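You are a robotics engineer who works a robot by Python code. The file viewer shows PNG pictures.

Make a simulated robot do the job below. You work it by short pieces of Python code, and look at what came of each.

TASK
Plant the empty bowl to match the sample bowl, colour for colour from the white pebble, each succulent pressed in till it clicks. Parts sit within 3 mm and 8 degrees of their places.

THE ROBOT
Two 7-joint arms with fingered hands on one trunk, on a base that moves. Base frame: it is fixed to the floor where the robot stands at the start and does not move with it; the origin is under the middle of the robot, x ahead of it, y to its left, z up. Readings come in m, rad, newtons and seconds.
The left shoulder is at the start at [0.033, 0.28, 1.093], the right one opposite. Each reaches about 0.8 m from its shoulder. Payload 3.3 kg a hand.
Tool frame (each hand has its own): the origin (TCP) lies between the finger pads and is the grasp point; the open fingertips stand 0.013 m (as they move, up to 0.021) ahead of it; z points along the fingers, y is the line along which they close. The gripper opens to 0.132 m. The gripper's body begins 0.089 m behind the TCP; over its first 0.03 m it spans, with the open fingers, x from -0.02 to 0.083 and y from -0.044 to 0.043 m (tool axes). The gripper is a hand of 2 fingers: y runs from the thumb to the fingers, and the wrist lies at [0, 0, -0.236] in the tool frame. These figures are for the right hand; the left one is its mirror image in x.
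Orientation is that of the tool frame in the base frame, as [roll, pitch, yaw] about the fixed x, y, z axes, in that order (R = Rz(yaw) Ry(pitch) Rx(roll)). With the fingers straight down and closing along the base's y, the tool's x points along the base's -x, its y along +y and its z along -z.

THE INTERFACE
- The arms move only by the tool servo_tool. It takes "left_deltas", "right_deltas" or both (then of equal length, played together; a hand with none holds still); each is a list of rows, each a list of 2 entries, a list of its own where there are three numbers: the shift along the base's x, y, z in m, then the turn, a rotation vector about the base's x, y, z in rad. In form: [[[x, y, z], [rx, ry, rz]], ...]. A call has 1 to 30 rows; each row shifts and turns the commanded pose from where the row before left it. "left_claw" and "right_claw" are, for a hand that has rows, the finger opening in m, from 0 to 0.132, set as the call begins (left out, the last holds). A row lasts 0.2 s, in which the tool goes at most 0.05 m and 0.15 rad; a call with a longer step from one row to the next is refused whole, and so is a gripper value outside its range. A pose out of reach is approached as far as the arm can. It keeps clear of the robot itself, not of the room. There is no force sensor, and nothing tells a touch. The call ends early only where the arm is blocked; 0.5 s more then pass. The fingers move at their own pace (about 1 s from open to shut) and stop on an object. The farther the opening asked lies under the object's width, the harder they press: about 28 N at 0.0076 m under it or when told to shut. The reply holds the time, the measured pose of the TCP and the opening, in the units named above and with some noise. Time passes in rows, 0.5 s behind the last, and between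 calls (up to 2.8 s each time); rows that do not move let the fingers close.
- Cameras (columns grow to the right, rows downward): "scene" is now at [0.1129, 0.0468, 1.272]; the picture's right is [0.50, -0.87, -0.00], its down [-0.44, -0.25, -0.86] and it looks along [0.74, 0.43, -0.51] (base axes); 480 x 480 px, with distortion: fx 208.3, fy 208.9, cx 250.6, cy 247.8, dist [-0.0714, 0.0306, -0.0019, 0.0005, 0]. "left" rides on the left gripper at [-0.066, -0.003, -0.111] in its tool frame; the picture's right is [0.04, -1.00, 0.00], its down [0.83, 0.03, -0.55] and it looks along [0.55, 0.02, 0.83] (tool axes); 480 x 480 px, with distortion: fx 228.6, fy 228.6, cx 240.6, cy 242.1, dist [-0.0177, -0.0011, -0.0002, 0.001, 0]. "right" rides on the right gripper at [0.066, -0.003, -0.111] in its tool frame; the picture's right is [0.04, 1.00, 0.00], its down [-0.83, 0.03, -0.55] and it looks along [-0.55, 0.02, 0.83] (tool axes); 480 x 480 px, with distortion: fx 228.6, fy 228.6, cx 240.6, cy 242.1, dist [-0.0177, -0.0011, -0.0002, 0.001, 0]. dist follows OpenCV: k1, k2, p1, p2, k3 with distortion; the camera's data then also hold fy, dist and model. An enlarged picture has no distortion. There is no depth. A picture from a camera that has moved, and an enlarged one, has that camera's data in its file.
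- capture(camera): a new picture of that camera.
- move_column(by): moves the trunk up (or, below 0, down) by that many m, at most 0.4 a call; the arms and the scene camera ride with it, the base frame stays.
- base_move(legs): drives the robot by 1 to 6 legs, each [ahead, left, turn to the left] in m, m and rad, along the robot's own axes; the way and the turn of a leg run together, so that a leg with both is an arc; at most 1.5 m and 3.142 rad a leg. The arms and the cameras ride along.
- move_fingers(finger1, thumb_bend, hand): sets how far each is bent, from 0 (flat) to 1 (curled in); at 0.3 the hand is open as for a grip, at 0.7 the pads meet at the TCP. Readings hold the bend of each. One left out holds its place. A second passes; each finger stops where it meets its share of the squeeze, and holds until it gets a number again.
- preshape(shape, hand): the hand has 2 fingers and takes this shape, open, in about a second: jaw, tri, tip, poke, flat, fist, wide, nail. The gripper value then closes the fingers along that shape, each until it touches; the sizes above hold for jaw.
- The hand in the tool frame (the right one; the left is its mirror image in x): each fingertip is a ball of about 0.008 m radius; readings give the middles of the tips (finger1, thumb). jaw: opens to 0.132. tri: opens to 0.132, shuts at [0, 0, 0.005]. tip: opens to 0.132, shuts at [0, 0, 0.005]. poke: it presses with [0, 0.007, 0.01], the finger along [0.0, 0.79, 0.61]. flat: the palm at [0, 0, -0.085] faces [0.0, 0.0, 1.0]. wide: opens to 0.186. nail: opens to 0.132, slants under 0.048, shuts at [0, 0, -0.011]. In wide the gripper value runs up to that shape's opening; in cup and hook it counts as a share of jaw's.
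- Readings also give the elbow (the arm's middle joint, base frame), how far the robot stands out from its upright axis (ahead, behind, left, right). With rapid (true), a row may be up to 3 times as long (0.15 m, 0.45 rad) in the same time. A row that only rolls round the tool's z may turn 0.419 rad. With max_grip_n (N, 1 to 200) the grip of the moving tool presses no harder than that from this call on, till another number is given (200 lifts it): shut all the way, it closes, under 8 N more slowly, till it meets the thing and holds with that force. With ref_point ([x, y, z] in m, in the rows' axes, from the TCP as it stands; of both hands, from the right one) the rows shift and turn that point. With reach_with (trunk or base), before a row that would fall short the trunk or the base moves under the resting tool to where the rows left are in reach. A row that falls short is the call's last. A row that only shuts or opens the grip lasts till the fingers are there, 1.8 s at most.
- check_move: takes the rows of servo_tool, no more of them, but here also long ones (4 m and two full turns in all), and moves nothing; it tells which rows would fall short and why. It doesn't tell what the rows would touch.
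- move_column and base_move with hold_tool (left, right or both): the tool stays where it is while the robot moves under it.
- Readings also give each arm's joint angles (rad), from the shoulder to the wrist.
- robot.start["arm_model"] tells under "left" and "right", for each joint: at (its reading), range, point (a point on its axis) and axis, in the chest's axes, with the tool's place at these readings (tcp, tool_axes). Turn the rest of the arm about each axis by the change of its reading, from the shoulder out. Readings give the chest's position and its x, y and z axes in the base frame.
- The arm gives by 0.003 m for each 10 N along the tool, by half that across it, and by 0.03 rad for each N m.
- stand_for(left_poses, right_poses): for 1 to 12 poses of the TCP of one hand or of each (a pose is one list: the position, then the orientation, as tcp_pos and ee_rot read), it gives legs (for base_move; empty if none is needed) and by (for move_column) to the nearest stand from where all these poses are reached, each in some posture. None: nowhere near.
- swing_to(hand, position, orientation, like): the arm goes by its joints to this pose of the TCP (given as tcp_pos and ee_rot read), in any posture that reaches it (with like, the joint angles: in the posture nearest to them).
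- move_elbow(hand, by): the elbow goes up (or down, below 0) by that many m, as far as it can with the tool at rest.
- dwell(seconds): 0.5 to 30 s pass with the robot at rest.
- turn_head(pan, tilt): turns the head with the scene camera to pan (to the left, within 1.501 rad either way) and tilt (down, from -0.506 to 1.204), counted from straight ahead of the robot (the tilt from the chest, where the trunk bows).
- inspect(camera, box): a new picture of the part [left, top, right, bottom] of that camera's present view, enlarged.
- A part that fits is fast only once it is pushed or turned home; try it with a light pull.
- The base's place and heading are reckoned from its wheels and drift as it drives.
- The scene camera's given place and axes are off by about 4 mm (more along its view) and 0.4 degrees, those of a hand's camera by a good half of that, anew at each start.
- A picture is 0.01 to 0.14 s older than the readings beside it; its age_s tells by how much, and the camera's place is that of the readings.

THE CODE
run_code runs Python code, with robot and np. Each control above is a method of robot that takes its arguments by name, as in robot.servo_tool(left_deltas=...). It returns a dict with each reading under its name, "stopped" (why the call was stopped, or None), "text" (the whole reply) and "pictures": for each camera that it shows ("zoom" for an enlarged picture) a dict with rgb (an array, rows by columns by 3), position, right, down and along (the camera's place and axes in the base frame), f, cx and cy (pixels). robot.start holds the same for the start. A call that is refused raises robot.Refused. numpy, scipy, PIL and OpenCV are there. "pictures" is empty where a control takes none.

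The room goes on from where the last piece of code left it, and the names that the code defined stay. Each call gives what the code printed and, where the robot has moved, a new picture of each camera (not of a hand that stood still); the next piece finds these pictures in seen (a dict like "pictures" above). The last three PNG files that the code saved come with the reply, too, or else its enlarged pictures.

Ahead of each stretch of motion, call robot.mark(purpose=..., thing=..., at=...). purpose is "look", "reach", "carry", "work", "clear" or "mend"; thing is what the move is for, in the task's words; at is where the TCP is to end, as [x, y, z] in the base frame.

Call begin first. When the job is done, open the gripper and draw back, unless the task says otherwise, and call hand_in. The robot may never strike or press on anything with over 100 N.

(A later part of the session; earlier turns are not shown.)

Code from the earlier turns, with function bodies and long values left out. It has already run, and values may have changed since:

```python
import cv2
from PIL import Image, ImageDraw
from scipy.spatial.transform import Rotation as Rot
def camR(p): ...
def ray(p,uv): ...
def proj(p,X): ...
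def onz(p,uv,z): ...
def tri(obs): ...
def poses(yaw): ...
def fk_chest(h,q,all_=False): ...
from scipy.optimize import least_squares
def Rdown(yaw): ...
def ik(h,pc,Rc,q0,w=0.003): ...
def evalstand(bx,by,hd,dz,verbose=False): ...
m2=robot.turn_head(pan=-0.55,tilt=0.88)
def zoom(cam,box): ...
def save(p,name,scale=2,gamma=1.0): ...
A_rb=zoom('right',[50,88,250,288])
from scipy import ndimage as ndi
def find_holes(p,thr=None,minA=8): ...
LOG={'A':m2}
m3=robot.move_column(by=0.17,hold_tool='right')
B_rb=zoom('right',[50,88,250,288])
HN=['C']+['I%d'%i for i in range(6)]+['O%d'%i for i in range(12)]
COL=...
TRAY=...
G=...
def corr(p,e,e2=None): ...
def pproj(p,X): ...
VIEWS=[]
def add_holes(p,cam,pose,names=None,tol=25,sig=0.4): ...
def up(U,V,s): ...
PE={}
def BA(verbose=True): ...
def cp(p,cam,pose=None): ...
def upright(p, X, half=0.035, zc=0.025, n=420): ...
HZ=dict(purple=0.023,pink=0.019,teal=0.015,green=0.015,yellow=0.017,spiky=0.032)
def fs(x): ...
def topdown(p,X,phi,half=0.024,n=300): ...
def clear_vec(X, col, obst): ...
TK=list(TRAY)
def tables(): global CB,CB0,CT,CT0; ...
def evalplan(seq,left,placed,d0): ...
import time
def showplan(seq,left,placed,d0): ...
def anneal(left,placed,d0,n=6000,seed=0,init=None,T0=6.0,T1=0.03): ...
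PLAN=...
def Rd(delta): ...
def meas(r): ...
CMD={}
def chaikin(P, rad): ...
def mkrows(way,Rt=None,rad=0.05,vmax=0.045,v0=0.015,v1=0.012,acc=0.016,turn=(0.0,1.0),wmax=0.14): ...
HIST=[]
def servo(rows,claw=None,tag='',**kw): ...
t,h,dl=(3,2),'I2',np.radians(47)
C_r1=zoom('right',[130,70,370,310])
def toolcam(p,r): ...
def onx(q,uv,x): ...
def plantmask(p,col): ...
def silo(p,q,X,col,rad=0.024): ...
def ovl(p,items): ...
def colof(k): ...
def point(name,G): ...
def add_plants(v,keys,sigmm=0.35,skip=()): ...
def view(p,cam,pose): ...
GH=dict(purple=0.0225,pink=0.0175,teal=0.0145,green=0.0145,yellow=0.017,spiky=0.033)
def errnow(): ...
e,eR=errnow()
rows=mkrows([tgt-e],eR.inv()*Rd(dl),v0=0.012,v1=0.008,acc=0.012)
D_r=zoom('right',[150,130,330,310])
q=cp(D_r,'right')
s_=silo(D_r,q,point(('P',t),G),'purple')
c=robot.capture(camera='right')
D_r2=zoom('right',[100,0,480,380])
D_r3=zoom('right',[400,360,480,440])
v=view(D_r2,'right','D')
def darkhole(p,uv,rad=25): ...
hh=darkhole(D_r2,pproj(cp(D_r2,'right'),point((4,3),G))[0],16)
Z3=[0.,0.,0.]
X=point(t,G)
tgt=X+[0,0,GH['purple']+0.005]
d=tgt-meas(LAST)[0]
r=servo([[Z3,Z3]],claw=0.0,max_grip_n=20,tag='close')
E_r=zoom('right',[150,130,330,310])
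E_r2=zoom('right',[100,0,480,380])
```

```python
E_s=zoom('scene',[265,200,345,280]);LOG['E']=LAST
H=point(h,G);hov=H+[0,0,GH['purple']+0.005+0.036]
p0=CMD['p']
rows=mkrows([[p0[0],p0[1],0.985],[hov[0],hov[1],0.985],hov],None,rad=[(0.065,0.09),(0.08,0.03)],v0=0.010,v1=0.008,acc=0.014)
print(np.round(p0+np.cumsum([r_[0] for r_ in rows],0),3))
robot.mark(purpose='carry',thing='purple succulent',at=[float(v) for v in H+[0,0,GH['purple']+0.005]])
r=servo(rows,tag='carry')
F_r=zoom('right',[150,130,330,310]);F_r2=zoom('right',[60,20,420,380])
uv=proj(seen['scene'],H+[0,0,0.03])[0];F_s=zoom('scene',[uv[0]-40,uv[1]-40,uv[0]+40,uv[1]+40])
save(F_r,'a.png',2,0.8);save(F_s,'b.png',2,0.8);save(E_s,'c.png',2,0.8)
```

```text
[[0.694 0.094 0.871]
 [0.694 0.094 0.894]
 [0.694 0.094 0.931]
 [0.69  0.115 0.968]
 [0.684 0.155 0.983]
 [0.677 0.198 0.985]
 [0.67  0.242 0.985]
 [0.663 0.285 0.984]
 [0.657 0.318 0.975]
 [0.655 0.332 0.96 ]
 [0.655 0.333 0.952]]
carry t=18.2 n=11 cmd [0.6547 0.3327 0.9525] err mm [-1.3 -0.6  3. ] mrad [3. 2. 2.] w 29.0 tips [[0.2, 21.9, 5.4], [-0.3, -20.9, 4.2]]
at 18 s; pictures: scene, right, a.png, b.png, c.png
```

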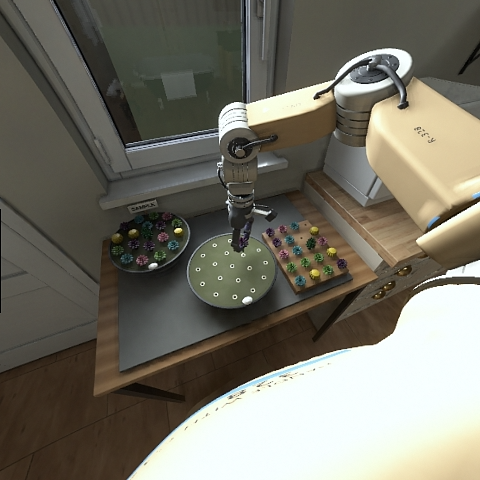

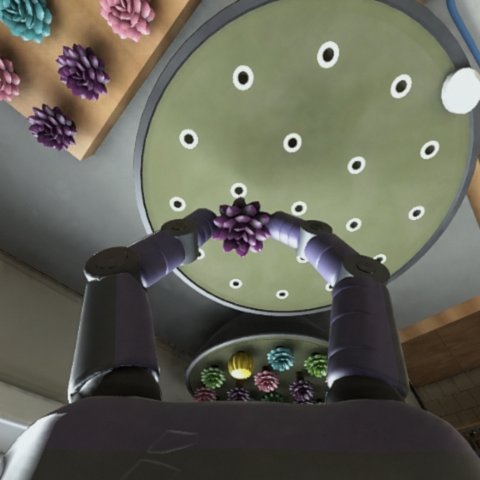

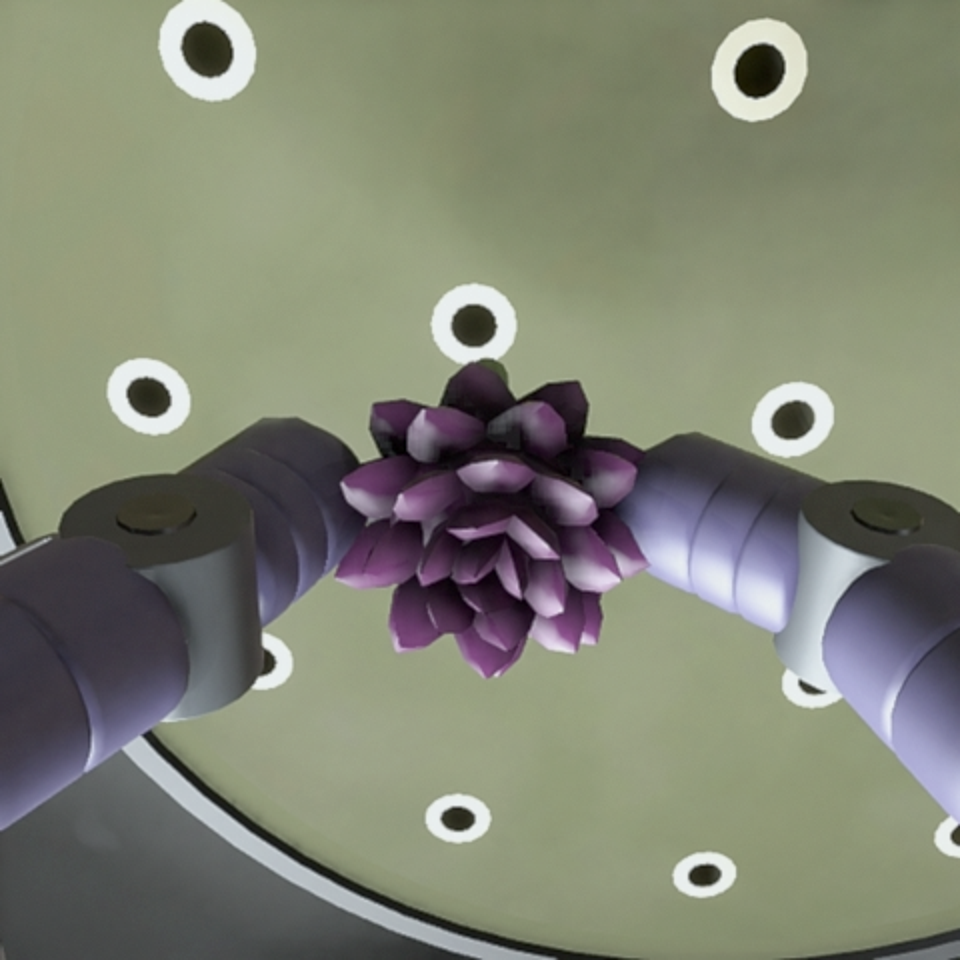

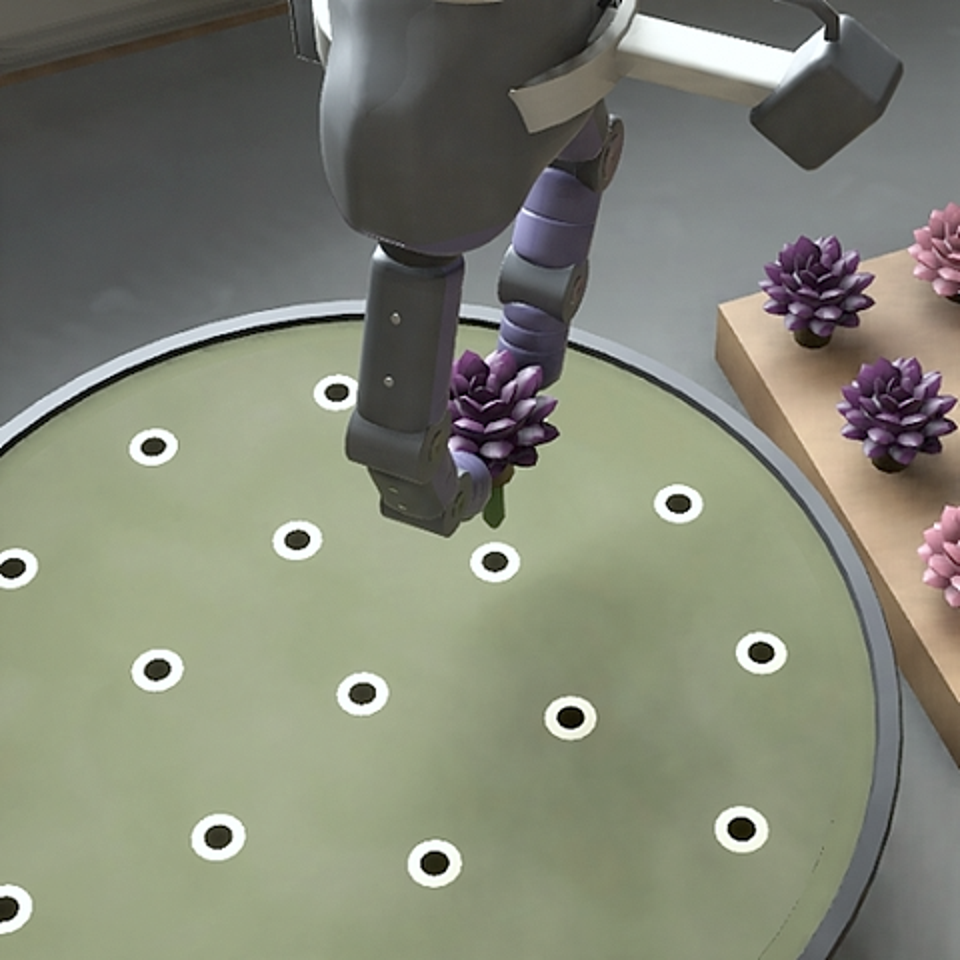

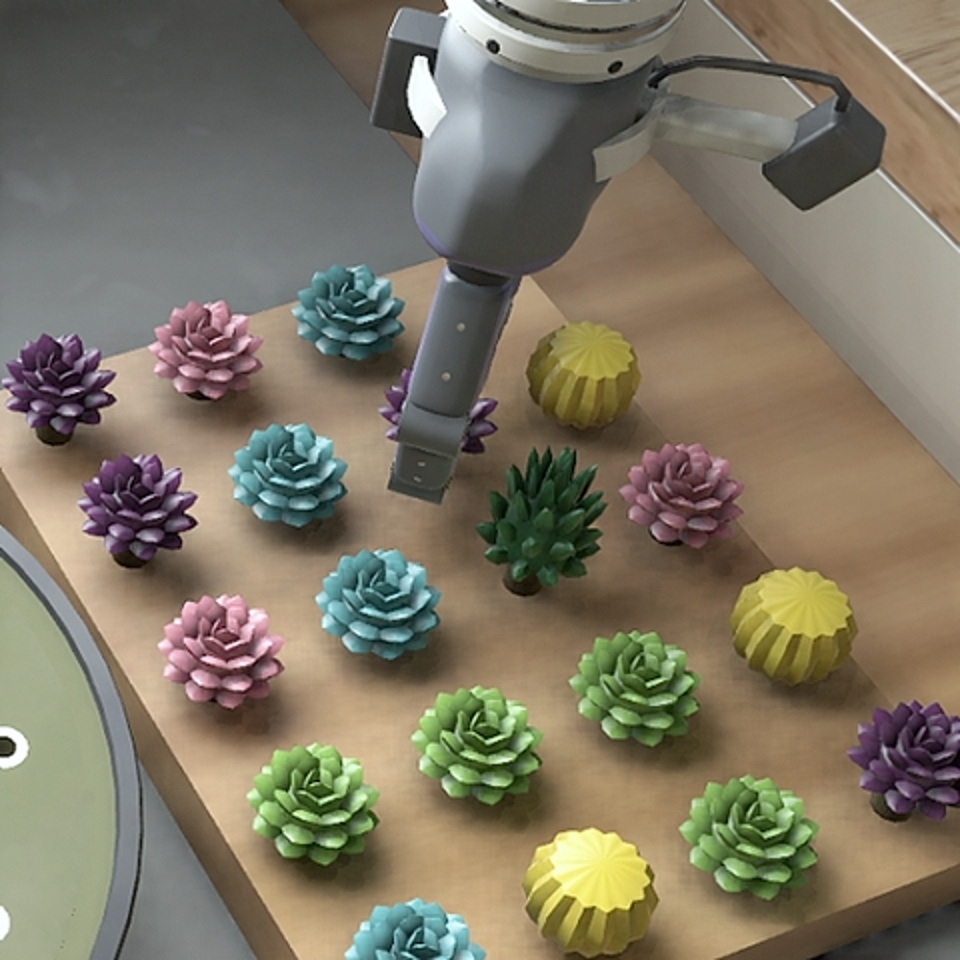

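```python
v=add_holes(F_r2,'right','F');print(len(v['obs']))
v=add_holes(F_s,'scene','F');print(len(v['obs']))
F_r3=zoom('right',[0,0,170,170]);v=view(F_r3,'right','F');print(add_plants(v,[(3,0),(4,0)]))
v=view(E_r2,'right','E');print(add_plants(v,[(2,3),(1,2),(4,1),(4,0)],sigmm=0.4));hh=darkhole(E_r2,pproj(cp(E_r2,'right'),point((4,3),G))[0],16);v['obs'].append(((4,3),hh[0],0.3))
v=view(E_s,'scene','E');print(add_plants(v,[k for k in TRAY if k!=(3,2)]))
hh=darkhole(F_s,(0,0));
BA(1);print(PE[('right','F')],PE[('right','E')])
F_r4=zoom('right',[200,160,280,240])
def crop(p,c,half,scale,gamma=0.8):
    M=np.array([[1/scale,0,c[0]-half],[0,1/scale,c[1]-half]]);n=int(2*half*scale)
    im=cv2.warpAffine(p['rgb'],M,(n,n),flags=cv2.INTER_CUBIC|cv2.WARP_INVERSE_MAP)
    return (255*(im/255.)**gamma).astype(np.uint8),lambda U,V:np.array([c[0]-half+U/scale,c[1]-half+V/scale])
i1,g1=crop(F_s,(247,250),50,6);i2,g2=crop(F_r4,(240,230),100,3)
Image.fromarray(np.hstack([i1,i2])).save('a.png')
```

```text
13
11
2
3
12
{'bx': (0.6274, 0.0008), 'by': (0.3785, 0.0008), 'bz': (0.8887, 0.0018), 'bphi': (3.1781, 0.0014), 'r1': (0.053, 0.0001), 'r2': (0.1019, 0.0001), 'tx': (0.6403, 0.0009), 'ty': (0.1176, 0.001), 'tz': (0.835, 0.0019), 'tpsi': (0.0375, 0.0015), 'px': (0.0541, 0.0001), 'py': (0.0522, 0.0001), 'hx': (0.1309, 0.0003), 'hy': (0.0999, 0.0002), 'h_purple': (0.0222, 0.0002), 'h_pink': (0.017, 0.0002), 'h_teal': (0.0139, 0.0003), 'h_green': (0.0137, 0.0003)}
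scene [-0.0018 -0.0013  0.0075  0.0002 -0.0001 -0.0018]
right [ 0.0001  0.0018  0.0018  0.0025 -0.0013  0.006 ]
left [-0.0009  0.0007  0.0011 -0.001  -0.0002 -0.001 ]
[ 0.0006  0.0001 -0.0003  0.0002 -0.0004  0.0003] [ 0.0005  0.0004 -0.0001 -0.0003  0.0007 -0.0003]
at 18 s; pictures: a.png
```

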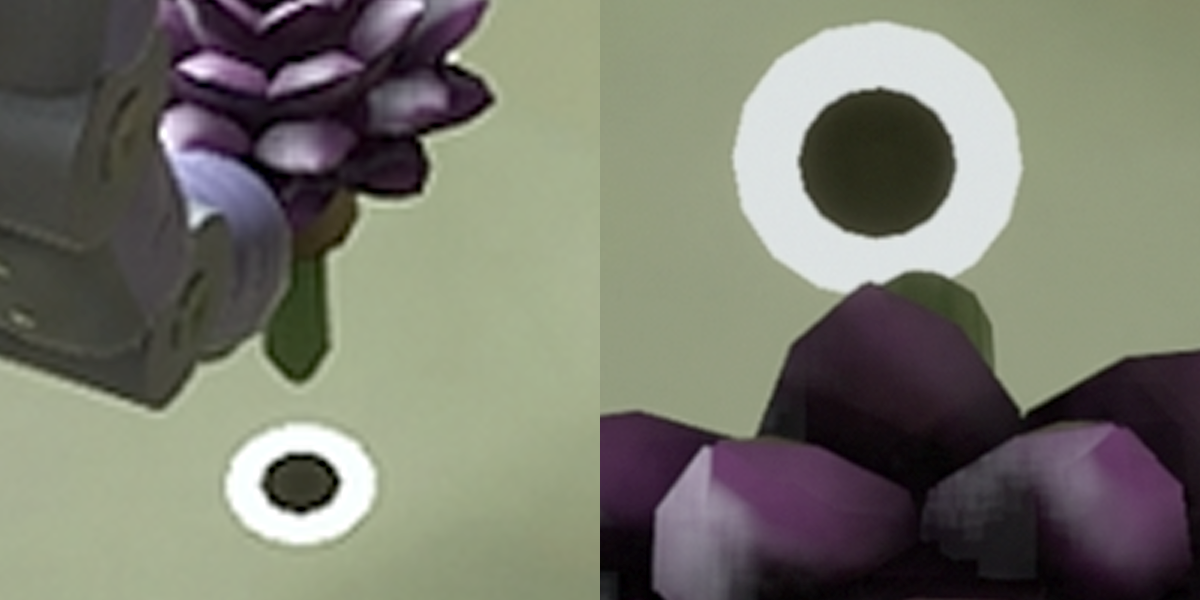

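```python
qs=cp(F_s,'scene','F');qr=cp(F_r4,'right','F')
Xe,er=tri([(qs,g1(296,338)),(qr,g2(320,343))]);H=point(h,G)
print('peg end - hole mm',(Xe-H)*1000,er)
def tcp_from(p,pose):
    # TCP pose as the fitted camera sees it
    q=cp(p,'right',pose);q0=cp(p,'right',None);tp,tR=meas(LAST)
    D=camR(q)@camR(q0).T;return q['position']+D@(tp-q0['position']),Rot.from_matrix(D)*tR
tp,tR=tcp_from(F_r4,'F');print('tcp-hole',(tp-H)*1000,'peg end in tool',tR.inv().apply(Xe-tp)*1000)
d=ray(qs,g1(299,378));print('tip z on peg axis',min(((np.linalg.norm(pproj(qs,[Xe[0],Xe[1],z])[0]-g1(299,378)),z-H[2]) for z in np.arange(H[2],H[2]+.03,.0002))))
print('peg dia',64/6/qs['f']*((Xe-qs['position'])@qs['along'])*1000,'hole dia',155/3/qr['f']*((H-qr['position'])@qr['along'])*1000)
q=cp(F_r,'right','F');Xh=tp+tR.apply([0,0,0.0045]);s_=silo(F_r,q,Xh,'purple',0.021)
for dz in(0.003,0.0045,0.006):
    Xh=onz(q,s_[0],tp[2]-dz);print(dz,'head in tool',tR.inv().apply(Xh-tp)*1000,'head-hole',(Xh-H)*1000)
save(ovl(F_r,[(s_[0],s_[2])]),'a.png',1.5)
# where the plant stood relative to the hand when it was gripped
LAST_=LAST;LAST=LOG['E'];tpE,tRE=tcp_from(E_r2,'E');LAST=LAST_
print('tray head in tool at grip',tRE.inv().apply(point(('P',t),G)-tpE)*1000,'tray hole',tRE.inv().apply(point(t,G)-tpE)*1000)
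```

```text
peg end - hole mm [-2.224   0.603  23.4512] [np.float64(0.2), np.float64(0.7)]
tcp-hole [-2.7099 -1.2128 67.1169] peg end in tool [-1.8046  0.9968 43.6575]
tip z on peg axis (np.float64(0.3601053837995922), np.float64(0.01779999999999804))
peg dia 5.438554529993531 hole dia 6.963083054771236
0.003 head in tool [-0.6882 -0.2719  2.9986] head-hole [-2.0437 -0.9045 64.1169]
0.0045 head in tool [-1.5454 -0.2513  4.4958] head-hole [-1.4774 -0.2672 62.6169]
0.006 head in tool [-2.4026 -0.2307  5.9929] head-hole [-0.9112  0.3702 61.1169]
tray head in tool at grip [-1.3086 -2.3963  4.8458] tray hole [-1.3686 -2.3487 27.0851]
at 18 s; pictures: a.png
```

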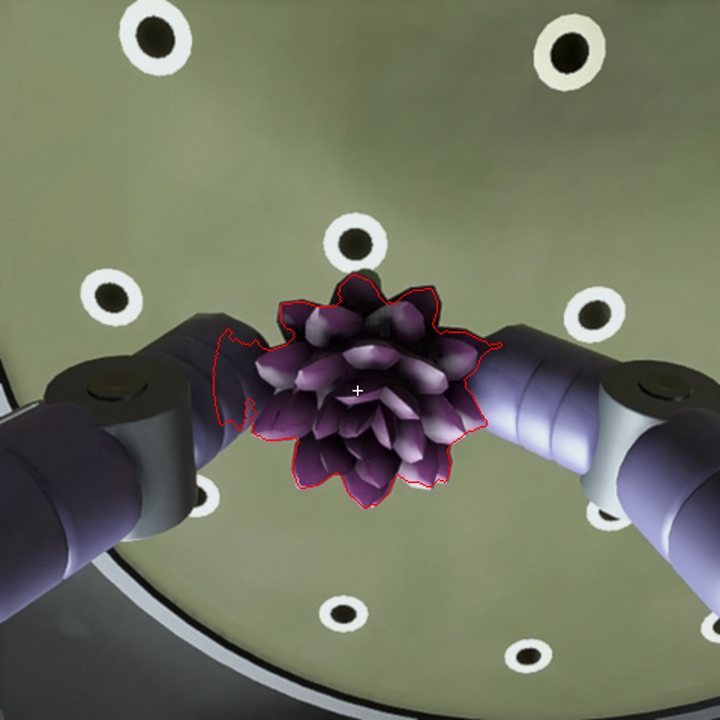

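```python
zt=G['tz']+0.021
for nm,p,pose,pts in [('D',D_r,'D',[(318,461),(633,535),(480,647),(457,336),(708,118),(288,160),(737,843)]),('E',E_r,'E',[(340,485),(648,565),(493,675),(475,358),(708,130),(281,160),(738,866)])]:
    q=cp(p,'right',pose);print(nm,np.round([(onz(q,up(*u,2),zt)-point(t,G))[:2]*1000 for u in pts],1).tolist())
F_st=zoom('scene',[265,200,345,280]);q=cp(F_st,'scene','F')
for k in [(3,2),(4,3)]:
    hh=darkhole(F_st,pproj(q,point(k,G))[0],14);print(k,hh,(onz(q,hh[0],G['tz'])-point(k,G))*1000 if hh else None)
for k in TRAY:
    if TRAY[k] in('yellow','spiky') or k==t: continue
    X=point(('P',k),G);s_=silo(F_st,q,X,TRAY[k])
    if s_: print(k,np.round((onz(q,s_[0],X[2])-X)[:2]*1000,1),end=' ')
Image.fromarray(np.hstack([D_r['rgb'],E_r['rgb'],F_r['rgb']])).save('a.png');save(F_st,'b.png',2)
```

```text
D [[10.4, -14.2], [-10.4, 16.1], [13.4, 16.7], [-10.9, -15.1], [-43.2, -15.8], [-10.3, -39.0], [8.2, 64.7]]
E [[8.4, -11.6], [-10.8, 18.4], [12.5, 18.8], [-12.3, -13.1], [-43.0, -15.8], [-11.4, -39.6], [8.4, 64.7]]
(3, 2) (array([214.9375, 228.6562]), np.int64(96)) [-0.4095 -0.1488  0.    ]
(4, 3) (array([240.2692, 150.6026]), np.int64(78)) [-0.4616  0.0113  0.    ]
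(0, 2) [-0.2 -0. ] (1, 0) [-0.5 -0. ] (1, 1) [-0.3 -0.1] (1, 2) [-0.2 -0. ] (2, 0) [-0.1  0.1] (2, 1) [-0.3  0. ] (2, 3) [-0.2  0.2] (3, 0) [-0.2  0. ] (3, 1) [-0.4 -0. ] (4, 0) [ 0.1 -0. ] (4, 1) [-0.2  0.1] (4, 2) [ 0.4 -0.2]
at 18 s; pictures: a.png, b.png
```

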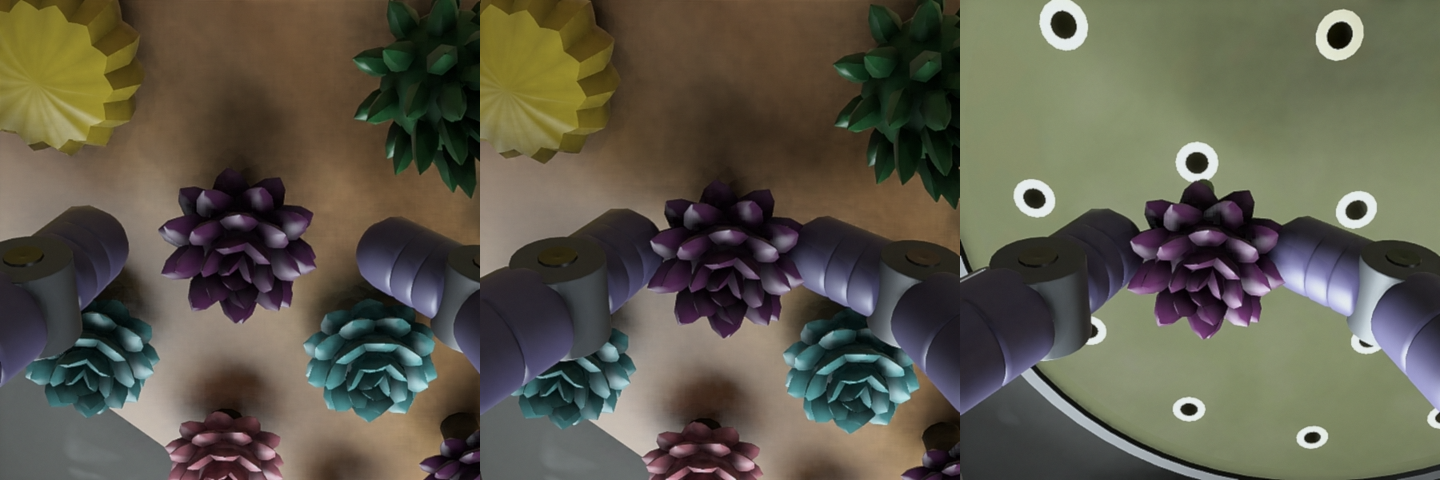

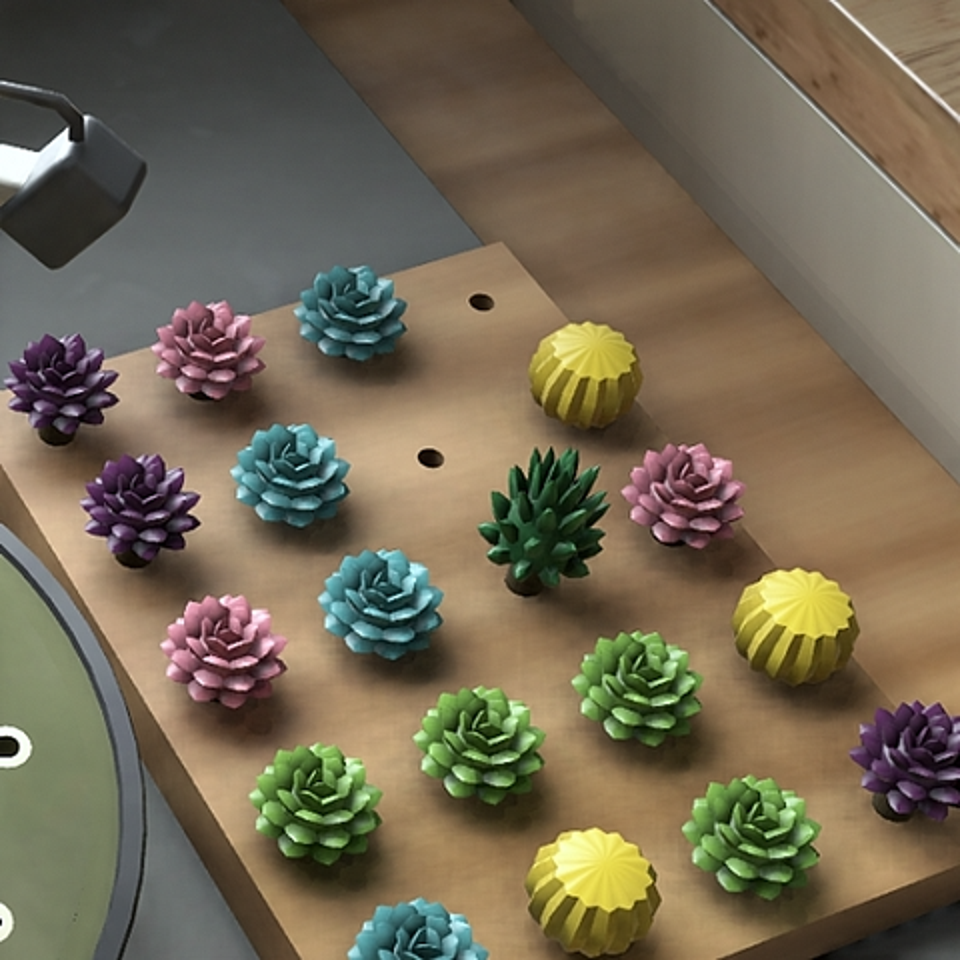

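```python
off=H-Xe
rows=[[[float(off[0]),float(off[1]),-0.008],Z3],[[0,0,-0.010],Z3],[[0,0,-0.007],Z3],[[0,0,-0.005],Z3]]
r=servo(rows,tag='insert')
def locate(p,names=HN,sig=0.3,verbose=True):
    # fit this picture's camera pose to the bowl's holes; returns the corrected camera
    hs_=find_holes(p);q=cp(p,'right');obs=[]
    for n in names:
        if not len(hs_): break
        X=point(n,G)
        if (X-q['position'])@q['along']<0.03: continue
        uv=pproj(q,X)[0];d=np.linalg.norm(hs_[:,:2]-uv,axis=1)
        if d.min()<12: obs.append((X,hs_[d.argmin(),:2]))
    if not obs: return q,0
    Xs=np.array([o[0] for o in obs]);U=np.array([o[1] for o in obs]);sp=np.r_[[.0006]*3,[.0012]*3]
    s=least_squares(lambda e:np.r_[(pproj(corr(q,e),Xs)-U).ravel()/sig,e/sp],np.zeros(6),x_scale=1e-3,loss='soft_l1',f_scale=2)
    return corr(q,s.x),len(obs)
# tool frame as seen from the corrected camera (fixed relation)
def mount():
    Ts=[];Rs=[]
    for p,r_ in MOUNT:
        tp,tR=meas(r_);q=cp(p,'right');Ts.append(camR(q).T@(tp-q['position']));Rs.append(camR(q).T@tR.as_matrix())
    return np.mean(Ts,0),Rot.from_matrix(Rs).mean(),np.array(Ts)
MOUNT=[(C_r1,HIST[0]['r']),(D_r,HIST[1]['r']),(E_r,HIST[3]['r']),(F_r,HIST[4]['r']),(A_rb,m2),(B_rb,m3)]
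MT,MR,Ts=mount();print(Ts*1000)
def tcp_of(q): return q['position']+camR(q)@MT,Rot.from_matrix(camR(q))*MR
def state(tag=''):
    p=zoom('right',[60,20,420,380]);q,n=locate(p);tp,tR=tcp_of(q)
    print(tag,'holes',n,'tcp-hole',np.round((tp-H)*1000,1),'cmd-hole',np.round((CMD['p']-H)*1000,1),'reading-hole',np.round((meas(LAST)[0]-H)*1000,1))
    return p,q,tp,tR
_=state()
G_r=zoom('right',[150,130,330,310]);G_s=zoom('scene',[uv[0]-40,uv[1]-40,uv[0]+40,uv[1]+40])
save(np.hstack([G_r['rgb'],G_s['rgb']]),'a.png',1.5,0.8)
```

```text
insert t=19.3 n=4 cmd [0.657  0.3321 0.9225] err mm [-2.1  0.6  1.6] mrad [3. 3. 2.] w 29.0 tips [[0.2, 21.9, 5.4], [-0.3, -20.9, 4.2]] 
[[ -0.4733  -8.1025 127.8349]
 [ -1.6799  -7.223  127.4597]
 [  0.6959  -7.2191 127.4401]
 [ -0.5584  -7.2698 126.4977]
 [ -0.2866  -8.4457 128.5579]
 [  0.0673  -8.1079 126.0461]]
 holes 12 tcp-hole [-0.1 -0.8 34.8] cmd-hole [ 1.4 -1.5 33.8] reading-hole [-0.7 -0.9 35.4]
at 19 s; pictures: scene, right, a.png
```

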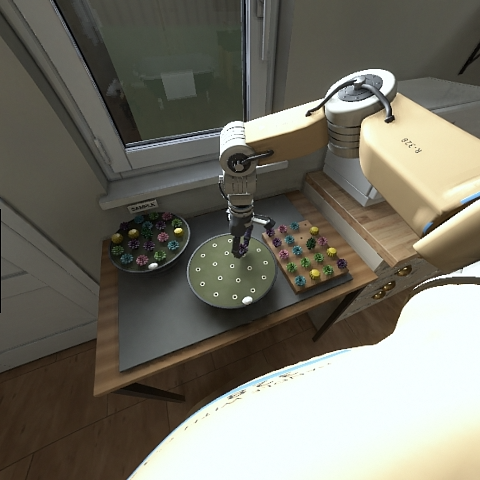

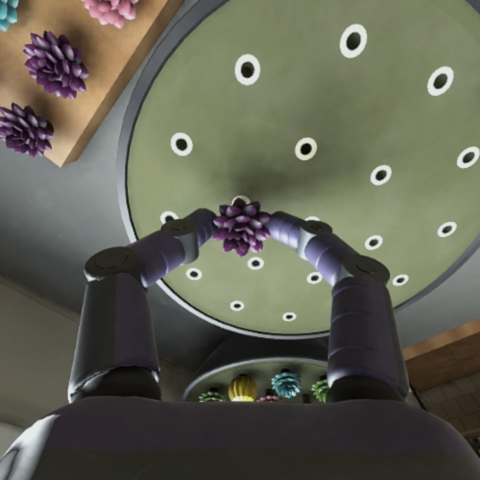

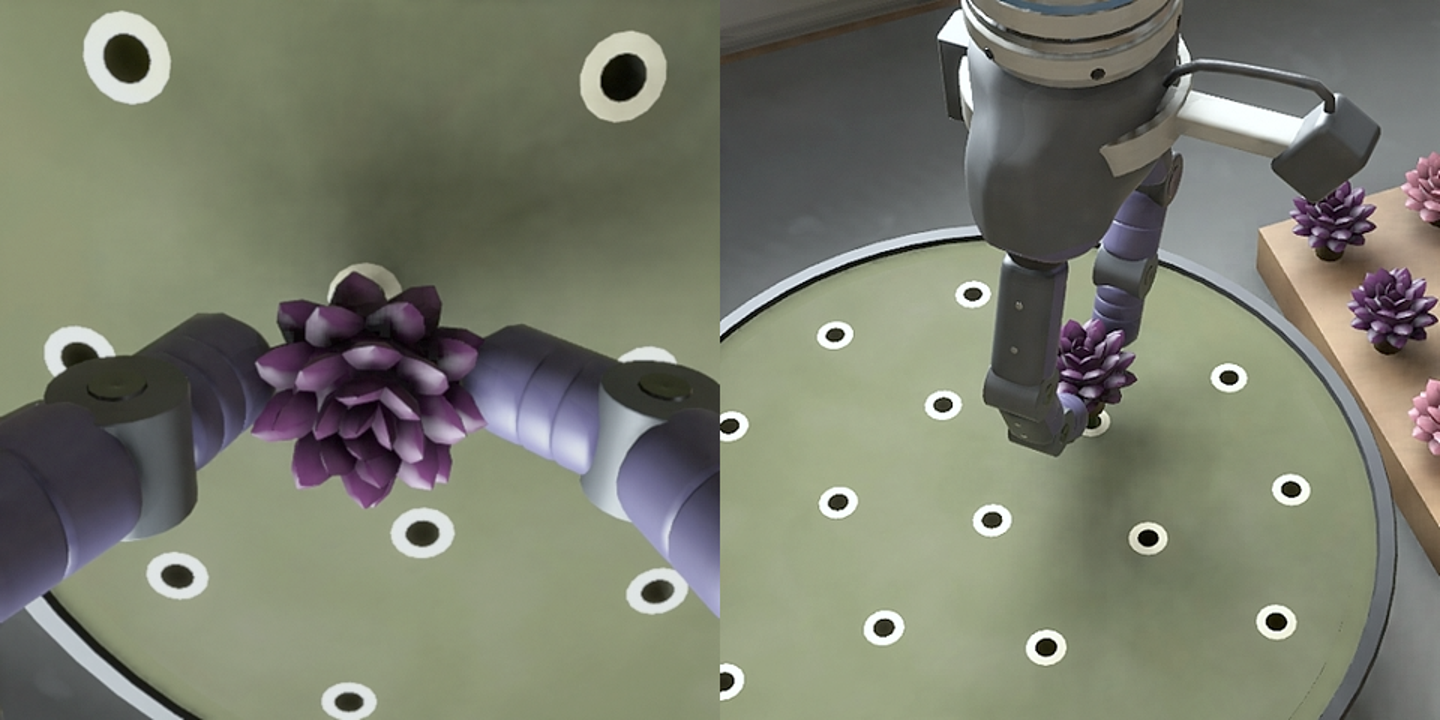

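```python
robot.mark(purpose='work',thing='purple succulent',at=[float(v) for v in H+[0,0,0.026]])
def shift(pa,pb,box=(190,190,300,330)):
    # how the held plant moved in the hand camera's picture (px)
    x0,y0,x1,y1=box;a=cv2.cvtColor(pa['rgb'],cv2.COLOR_RGB2GRAY).astype(np.float32);b=cv2.cvtColor(pb['rgb'],cv2.COLOR_RGB2GRAY).astype(np.float32)
    hp=lambda g:(lambda l:l-cv2.GaussianBlur(l,(0,0),4))(np.log(cv2.GaussianBlur(g,(0,0),0.8)+12))
    a,b=hp(a),hp(b);m=25
    res=cv2.matchTemplate(b[y0-m:y1+m,x0-m:x1+m],a[y0:y1,x0:x1],cv2.TM_CCOEFF_NORMED);j,i=np.unravel_index(res.argmax(),res.shape)
    sub=lambda l,c,r:0.5*(l-r)/(l-2*c+r)
    dx=i-m+(sub(*res[j,i-1:i+2]) if 0<i<2*m else 0);dy=j-m+(sub(*res[j-1:j+2,i]) if 0<j<2*m else 0)
    return np.round([dx,dy,res.max()],2)
BOX=(200,215,295,305)
PZ=[]
for dz in (-0.006,-0.004,-0.004):
    r=servo([[[0,0,dz],Z3]],tag='press');state();p=zoom('right',[150,130,330,310]);PZ.append(p);print('   plant in hand px',shift(F_r,p,BOX))
G_s=zoom('scene',[uv[0]-40,uv[1]-40,uv[0]+40,uv[1]+40])
save(np.hstack([p['rgb'],G_s['rgb']]),'a.png',1.5,0.8)
```

```text
press t=20.4 n=1 cmd [0.657  0.3321 0.9165] err mm [-2.   1.4  1.8] mrad [3. 2. 2.] w 29.0 tips [[0.2, 21.9, 5.4], [-0.3, -20.9, 4.2]] 
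 holes 12 tcp-hole [ 0.4 -0.8 29.7] cmd-hole [ 1.4 -1.5 27.8] reading-hole [-0.6 -0.1 29.6]
   plant in hand px [0.15 0.89 0.97]
press t=21.0 n=1 cmd [0.657  0.3321 0.9125] err mm [-1.8 -0.1  1.4] mrad [3. 3. 2.] w 29.0 tips [[-0.6, 21.9, 4.2], [-0.3, -20.9, 4.2]] 
 holes 12 tcp-hole [-0.2 -1.8 25.7] cmd-hole [ 1.4 -1.5 23.8] reading-hole [-0.4 -1.6 25.2]
   plant in hand px [-0.25 -0.22  0.97]
press t=21.5 n=1 cmd [0.657  0.3321 0.9085] err mm [-1.3 -1.3  4.7] mrad [5. 4. 2.] w 29.3 tips [[-0.6, 21.9, 4.2], [-0.3, -20.9, 4.2]] 
 holes 12 tcp-hole [-0.2 -2.  24.8] cmd-hole [ 1.4 -1.5 19.8] reading-hole [ 0.1 -2.8 24.5]
   plant in hand px [0.66 0.95 0.97]
at 22 s; pictures: scene, right, a.png
```

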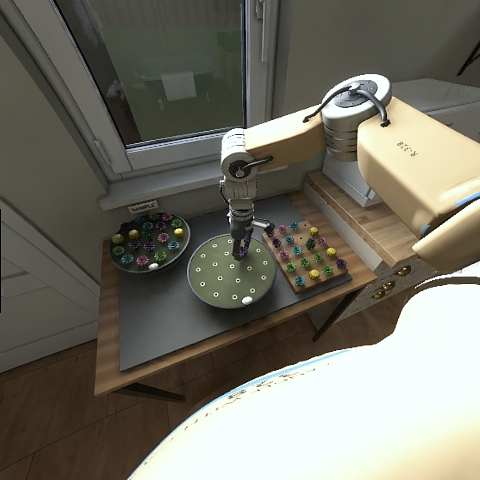

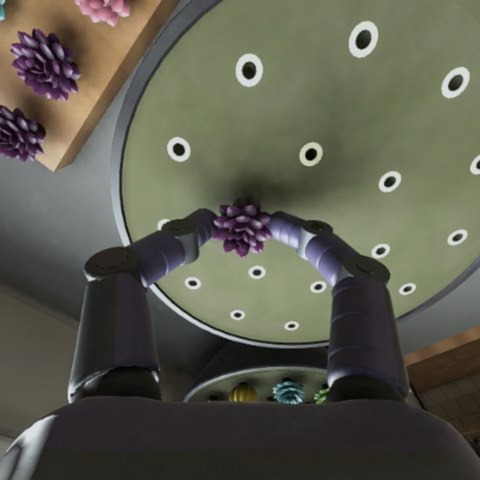

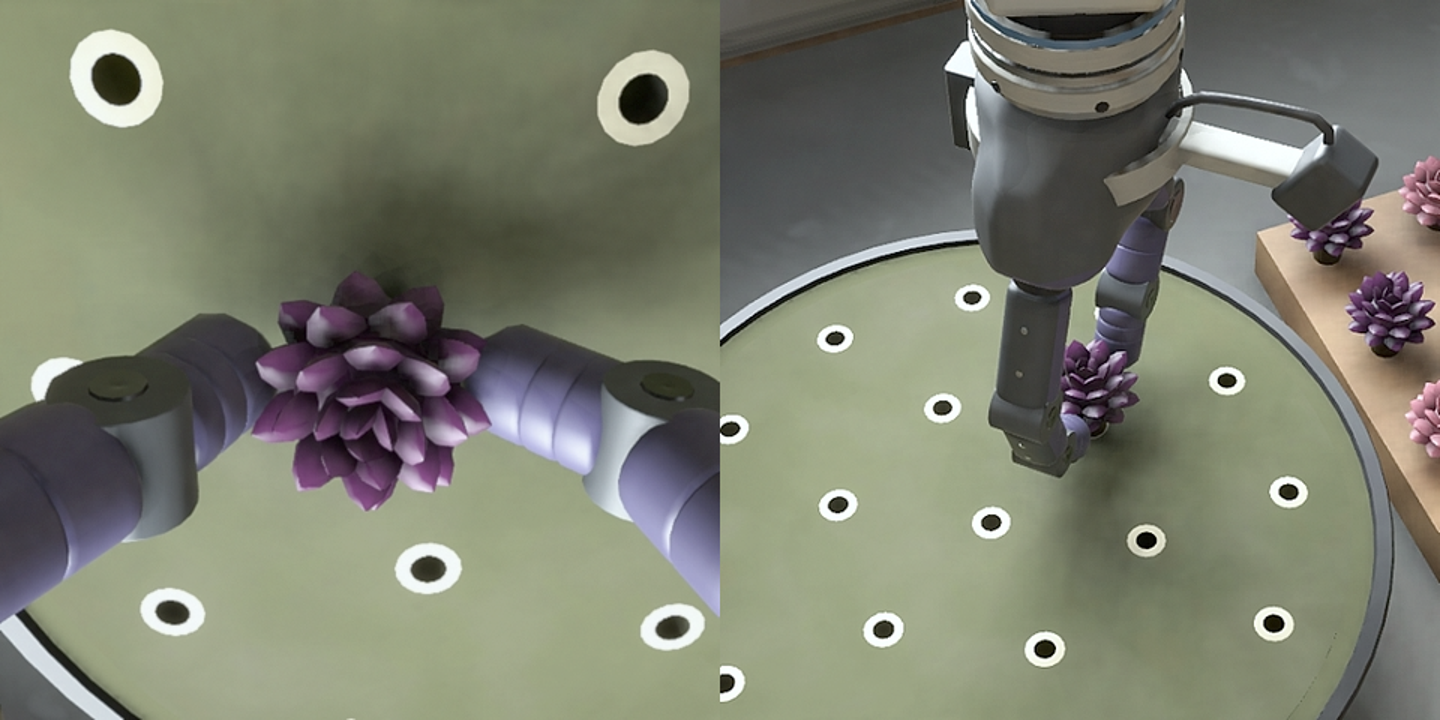

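```python
r=servo([[[0,0,-0.003],Z3]],tag='press');state();p=zoom('right',[150,130,330,310]);print('   plant in hand px',shift(F_r,p,BOX))
r=servo([[[0,0,0.006],Z3],[[0,0,0.004],Z3]],tag='pull');state();p=zoom('right',[150,130,330,310]);print('   plant in hand px',shift(F_r,p,BOX))
G_s=zoom('scene',[uv[0]-40,uv[1]-40,uv[0]+40,uv[1]+40])
save(np.hstack([p['rgb'],G_s['rgb']]),'a.png',1.5,0.8)
```

```text
press t=22.0 n=1 cmd [0.657  0.3321 0.9055] err mm [-1.6  0.8  7.9] mrad [5. 4. 2.] w 29.5 tips [[-0.6, 21.9, 4.2], [-0.3, -20.9, 4.2]] 
 holes 12 tcp-hole [-0.1 -1.9 24.2] cmd-hole [ 1.4 -1.5 16.8] reading-hole [-0.2 -0.7 24.7]
   plant in hand px [0.95 1.82 0.96]
pull t=22.7 n=2 cmd [0.657  0.3321 0.9155] err mm [-1.4 -1.  -0.3] mrad [4. 4. 2.] w 29.3 tips [[0.1, 21.8, 4.9], [-0.3, -20.9, 4.2]] 
 holes 12 tcp-hole [-0.4 -2.  25.9] cmd-hole [ 1.4 -1.5 26.8] reading-hole [ 0.  -2.5 26.5]
   plant in hand px [-0.03 -1.68  0.96]
at 23 s; pictures: scene, a.png
```

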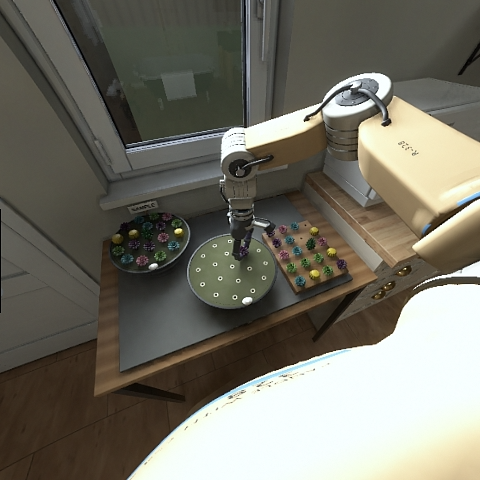

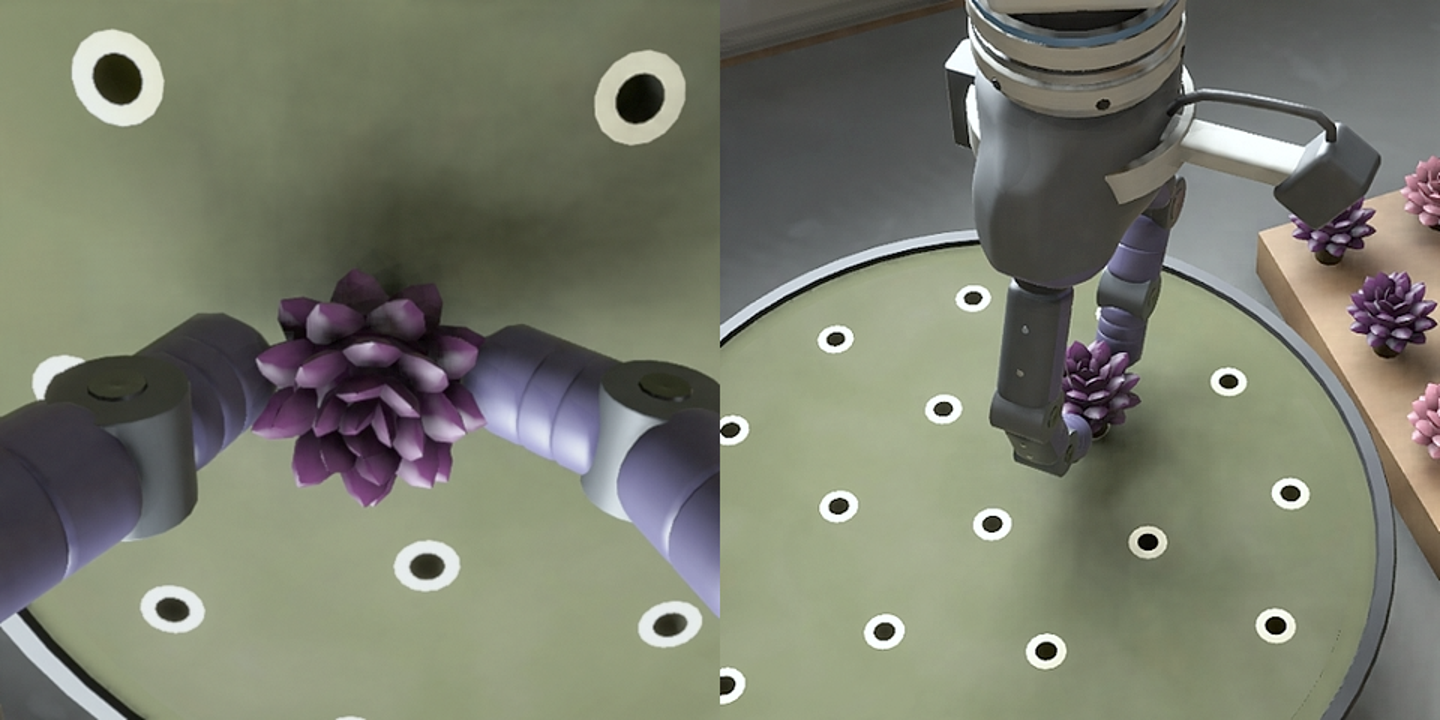

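```python
LEFT=[k for k in TK if k!=(3,2)];PLACED=['I2']
HZ.update(GH);HZ['spiky']=0.036
tables()
base=[(a,b) for a,b,_ in PLAN if a!=(3,2)]
t0=time.time()
outs=[anneal(LEFT,PLACED,dl,n=20000,seed=s,init=base,T0=T0) for s,T0 in enumerate([1,2,2,3,3,5])]
print(time.time()-t0,[round(o[0],1) for o in outs])
for o in sorted(outs,key=lambda o:-o[0])[-2:]:
    PLAN2=showplan(o[1],LEFT,PLACED,dl);print()
```

```text
39.05703091621399 [np.float64(41.4), np.float64(40.4), np.float64(41.4), np.float64(41.4), np.float64(41.4), np.float64(41.2)]
(1, 3) O8 yellow 45 6.5
(3, 3) O2 yellow 5 20.2
(2, 3) O4 pink 120 16.9
(4, 2) O1 teal 120 17.1
(0, 2) O3 green 50 6.4
(2, 0) I1 pink 50 6.2
(3, 1) I3 teal 50 7.7
(1, 1) O0 green 135 7.8
(2, 1) O10 teal 90 23.3
(4, 1) O11 pink 75 12.4
(3, 0) I0 purple -15 8.4
(1, 2) O5 green 15 7.5
(1, 0) O9 green 35 16.6
(0, 0) O6 teal 60 16.6
(4, 0) I5 purple 105 7.5
(0, 1) I4 yellow 135 7.2
(2, 2) C spiky 0 3.9
(0, 3) O7 purple -10 8.1

(1, 3) O8 yellow 45 6.5
(0, 2) O3 green 50 7.9
(4, 2) O1 teal 85 19.8
(3, 3) O2 yellow 0 19.7
(2, 0) I1 pink 50 6.2
(3, 1) I3 teal 50 7.7
(1, 1) O0 green 135 7.8
(2, 1) O10 teal 90 23.3
(2, 3) O11 pink 75 12.4
(1, 0) O9 green 35 16.6
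(3, 0) I0 purple -15 8.4
(1, 2) O5 green -5 20.2
(0, 0) O6 teal 60 16.6
(4, 0) I5 purple 105 7.5
(0, 1) I4 yellow 135 7.2
(4, 1) O4 pink 20 6.3
(2, 2) C spiky 0 3.9
(0, 3) O7 purple -10 8.1
at 23 s; pictures: none, as the robot has not moved
```

```python
PLAN=PLAN2;OPEN=0.047
E0=np.array([-0.0008,-0.0005,0.001])   # usual reading minus command at the end of a descent
ERRS=[]
def camtcp():
    p=robot.capture(camera='right')['pictures']['right'];return tcp_of(cp(p,'right'))
def refit_mount():
    global MT,MR
    MT,MR,_=mount()
def locate2(ps,sig=0.35,extra=()):
    # camera pose from bowl holes, tray holes and standing plants in these (same pose) pictures
    obs=[]
    for p in ps:
        q=cp(p,'right');hs_=find_holes(p)
        def inview(X,mg=8):
            if (X-q['position'])@q['along']<0.04: return None
            uv=pproj(q,X)[0];return uv if (uv.min()>mg and uv.max()<479-mg) else None
        for n in HN:
            if n in PLACED or not len(hs_): continue
            X=point(n,G);uv=inview(X)
            if uv is None: continue
            d=np.linalg.norm(hs_[:,:2]-uv,axis=1)
            if d.min()<10: obs.append((p,n,hs_[d.argmin(),:2],sig))
        for k in [k for k in TK+[(4,3)] if k not in LEFT and k not in extra]:
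            X=point(k,G);uv=inview(X)
            if uv is None: continue
            D=np.linalg.norm(X-q['position']);z=(X-q['position'])@q['along'];rp=0.0035*q['f']/z
            hh=darkhole(p,uv,rp*2.1*D/z)
            if hh is None: continue
            area=np.pi*rp*rp*(q['position'][2]-X[2])/z
            if 0.7<hh[1]/area<1.3 and np.linalg.norm(hh[0]-uv)<rp*0.9: obs.append((p,k,hh[0],0.6))
        for k in list(LEFT)+list(PLACED):
            c=colof(k)
            if c in('yellow','spiky') or k in extra: continue
            X=point(('P',k),G)
            if inview(X) is None: continue
            s_=silo(p,q,X,c)
            if not s_: continue
            lo=dict(purple=14.5,pink=15.5,teal=15.7,green=15.8)[c]
            if not(lo<s_[1]*1000<lo+1.1): continue
            m=s_[2]
            if m[0].any() or m[-1].any() or m[:,0].any() or m[:,-1].any(): continue
            pxmm=1e-3*q['f']/((X-q['position'])@q['along'])
            if np.linalg.norm(s_[0]-pproj(q,X)[0])>3*pxmm: continue
            obs.append((p,('P',k),s_[0],0.45*pxmm))
    sp=np.r_[[.0006]*3,[.0012]*3];qs={id(p):cp(p,'right') for p in ps}
    def f(e):
        qq={k:corr(q,e) for k,q in qs.items()}
        return np.concatenate([(pproj(qq[id(p)],point(n,G))[0]-uv)/s for p,n,uv,s in obs]+[e/sp])
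    s=least_squares(f,np.zeros(6),x_scale=1e-3,loss='soft_l1',f_scale=1.5)
    return s.x,obs
WIDE=[[40,0,440,400]]
def look(tag='',extra=(),keep=None):
    ps=[zoom('right',b) for b in WIDE];e,obs=locate2(ps,extra=extra);q=corr(cp(ps[0],'right'),e);tp,tR=tcp_of(q)
    if keep:
        for p in ps: VIEWS.append(dict(p=p,cam='right',pose=keep,obs=[(n,uv,s) for pp,n,uv,s in obs if pp is p]))
        MOUNT.append((ps[0],LAST))
    return dict(p=ps[0],e=e,tp=tp,tR=tR,n=len(obs),q=q)
def go_pick(i,release=True):
    global t,h,dl,col,PK
    t,h,dl=PLAN[i];col=TRAY[t];X=point(t,G);tgt=X+[0,0,GH[col]+0.005]
    p0=CMD['p'];zt=0.985 if 'C' in PLACED else 0.965
    _,eR=errnow();eR=Rot.from_rotvec([0.004,0.003,0.002])
    c=tgt-E0
    if release:
        robot.mark(purpose='clear',thing=COL[PLACED[-1]]+' succulent',at=[float(v) for v in (p0[0],p0[1],zt)])
        servo([[Z3,Z3]],claw=OPEN,tag='open')
    rows=mkrows([[p0[0],p0[1],zt+0.005],[c[0],c[1],zt-0.005],c],eR.inv()*Rd(dl),rad=[(0.030,0.06),(0.07,0.045)],v0=0.014,v1=0.007,acc=0.013,turn=TURN(p0,c,zt))
    ck=robot.check_move(right_deltas=rows)['text']
    if 'every row is in reach' not in ck: print(ck);raise RuntimeError('reach')
    robot.mark(purpose='reach',thing=col+' succulent',at=[float(v) for v in tgt])
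    r=servo(rows,tag='reach %s %s'%(t,col))
    return check_pick(i)
def TURN(p0,c,zt):
    a=zt-p0[2];b=np.linalg.norm((c-p0)[:2]);d=zt-c[2];Lt=a+b+d-0.03
    return ((a-0.012)/Lt,1-0.055/Lt)
def check_pick(i):
    global PK
    X=point(t,G);tgt=X+[0,0,GH[col]+0.005]
    s=look(extra=[t],keep='pk%d_%d'%(i,len(HIST)));s['z']=zoom('right',[150,130,330,310]);PK=s
    s['in_tool']=s['tR'].inv().apply(X+[0,0,GH[col]]-s['tp'])
    ERRS.append(('pick',t,dl,s['tp']-CMD['p']))
    print('   n',s['n'],'tcp-target',np.round((s['tp']-tgt)*1000,1),'tcp-cmd',np.round((s['tp']-CMD['p'])*1000,1),'head in tool',np.round(s['in_tool']*1000,1),'tilt mrad',np.round((s['tR']*Rd(dl).inv()).as_rotvec()*1000),'q',LAST['right_joint angles'])
    return s
print(PLAN[0])
s=go_pick(0)
S1=zoom('scene',[195,205,275,285]);save(np.hstack([s['z']['rgb'],S1['rgb']]),'a.png',1.5,0.8)
```

```text
((1, 3), 'O8', 0.7853981633974483)
open t=23.7 n=1 cmd [0.657  0.3321 0.9155] err mm [-0.6 -0.1  1.2] mrad [3. 2. 2.] w 47.1 tips [[-0.2, 31.7, 4.5], [0.0, -31.9, 5.0]] 
reach (1, 3) yellow t=26.8 n=13 cmd [0.59   0.0379 0.856 ] err mm [-0.9 -0.6  0.6] mrad [ 5. -2. -2.] w 47.3 tips [[-0.2, 31.7, 4.5], [0.0, -31.9, 5.0]] 
   n 2 tcp-target [ 0.6 -0.1 -0.6] tcp-cmd [-0.2 -0.6  0.4] head in tool [0.4 0.4 4.4] tilt mrad [-0. -1. -3.] q [1.674, 1.23, -2.159, 1.634, -1.063, -0.002, -0.192]
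at 27 s; pictures: scene, right, a.png
```

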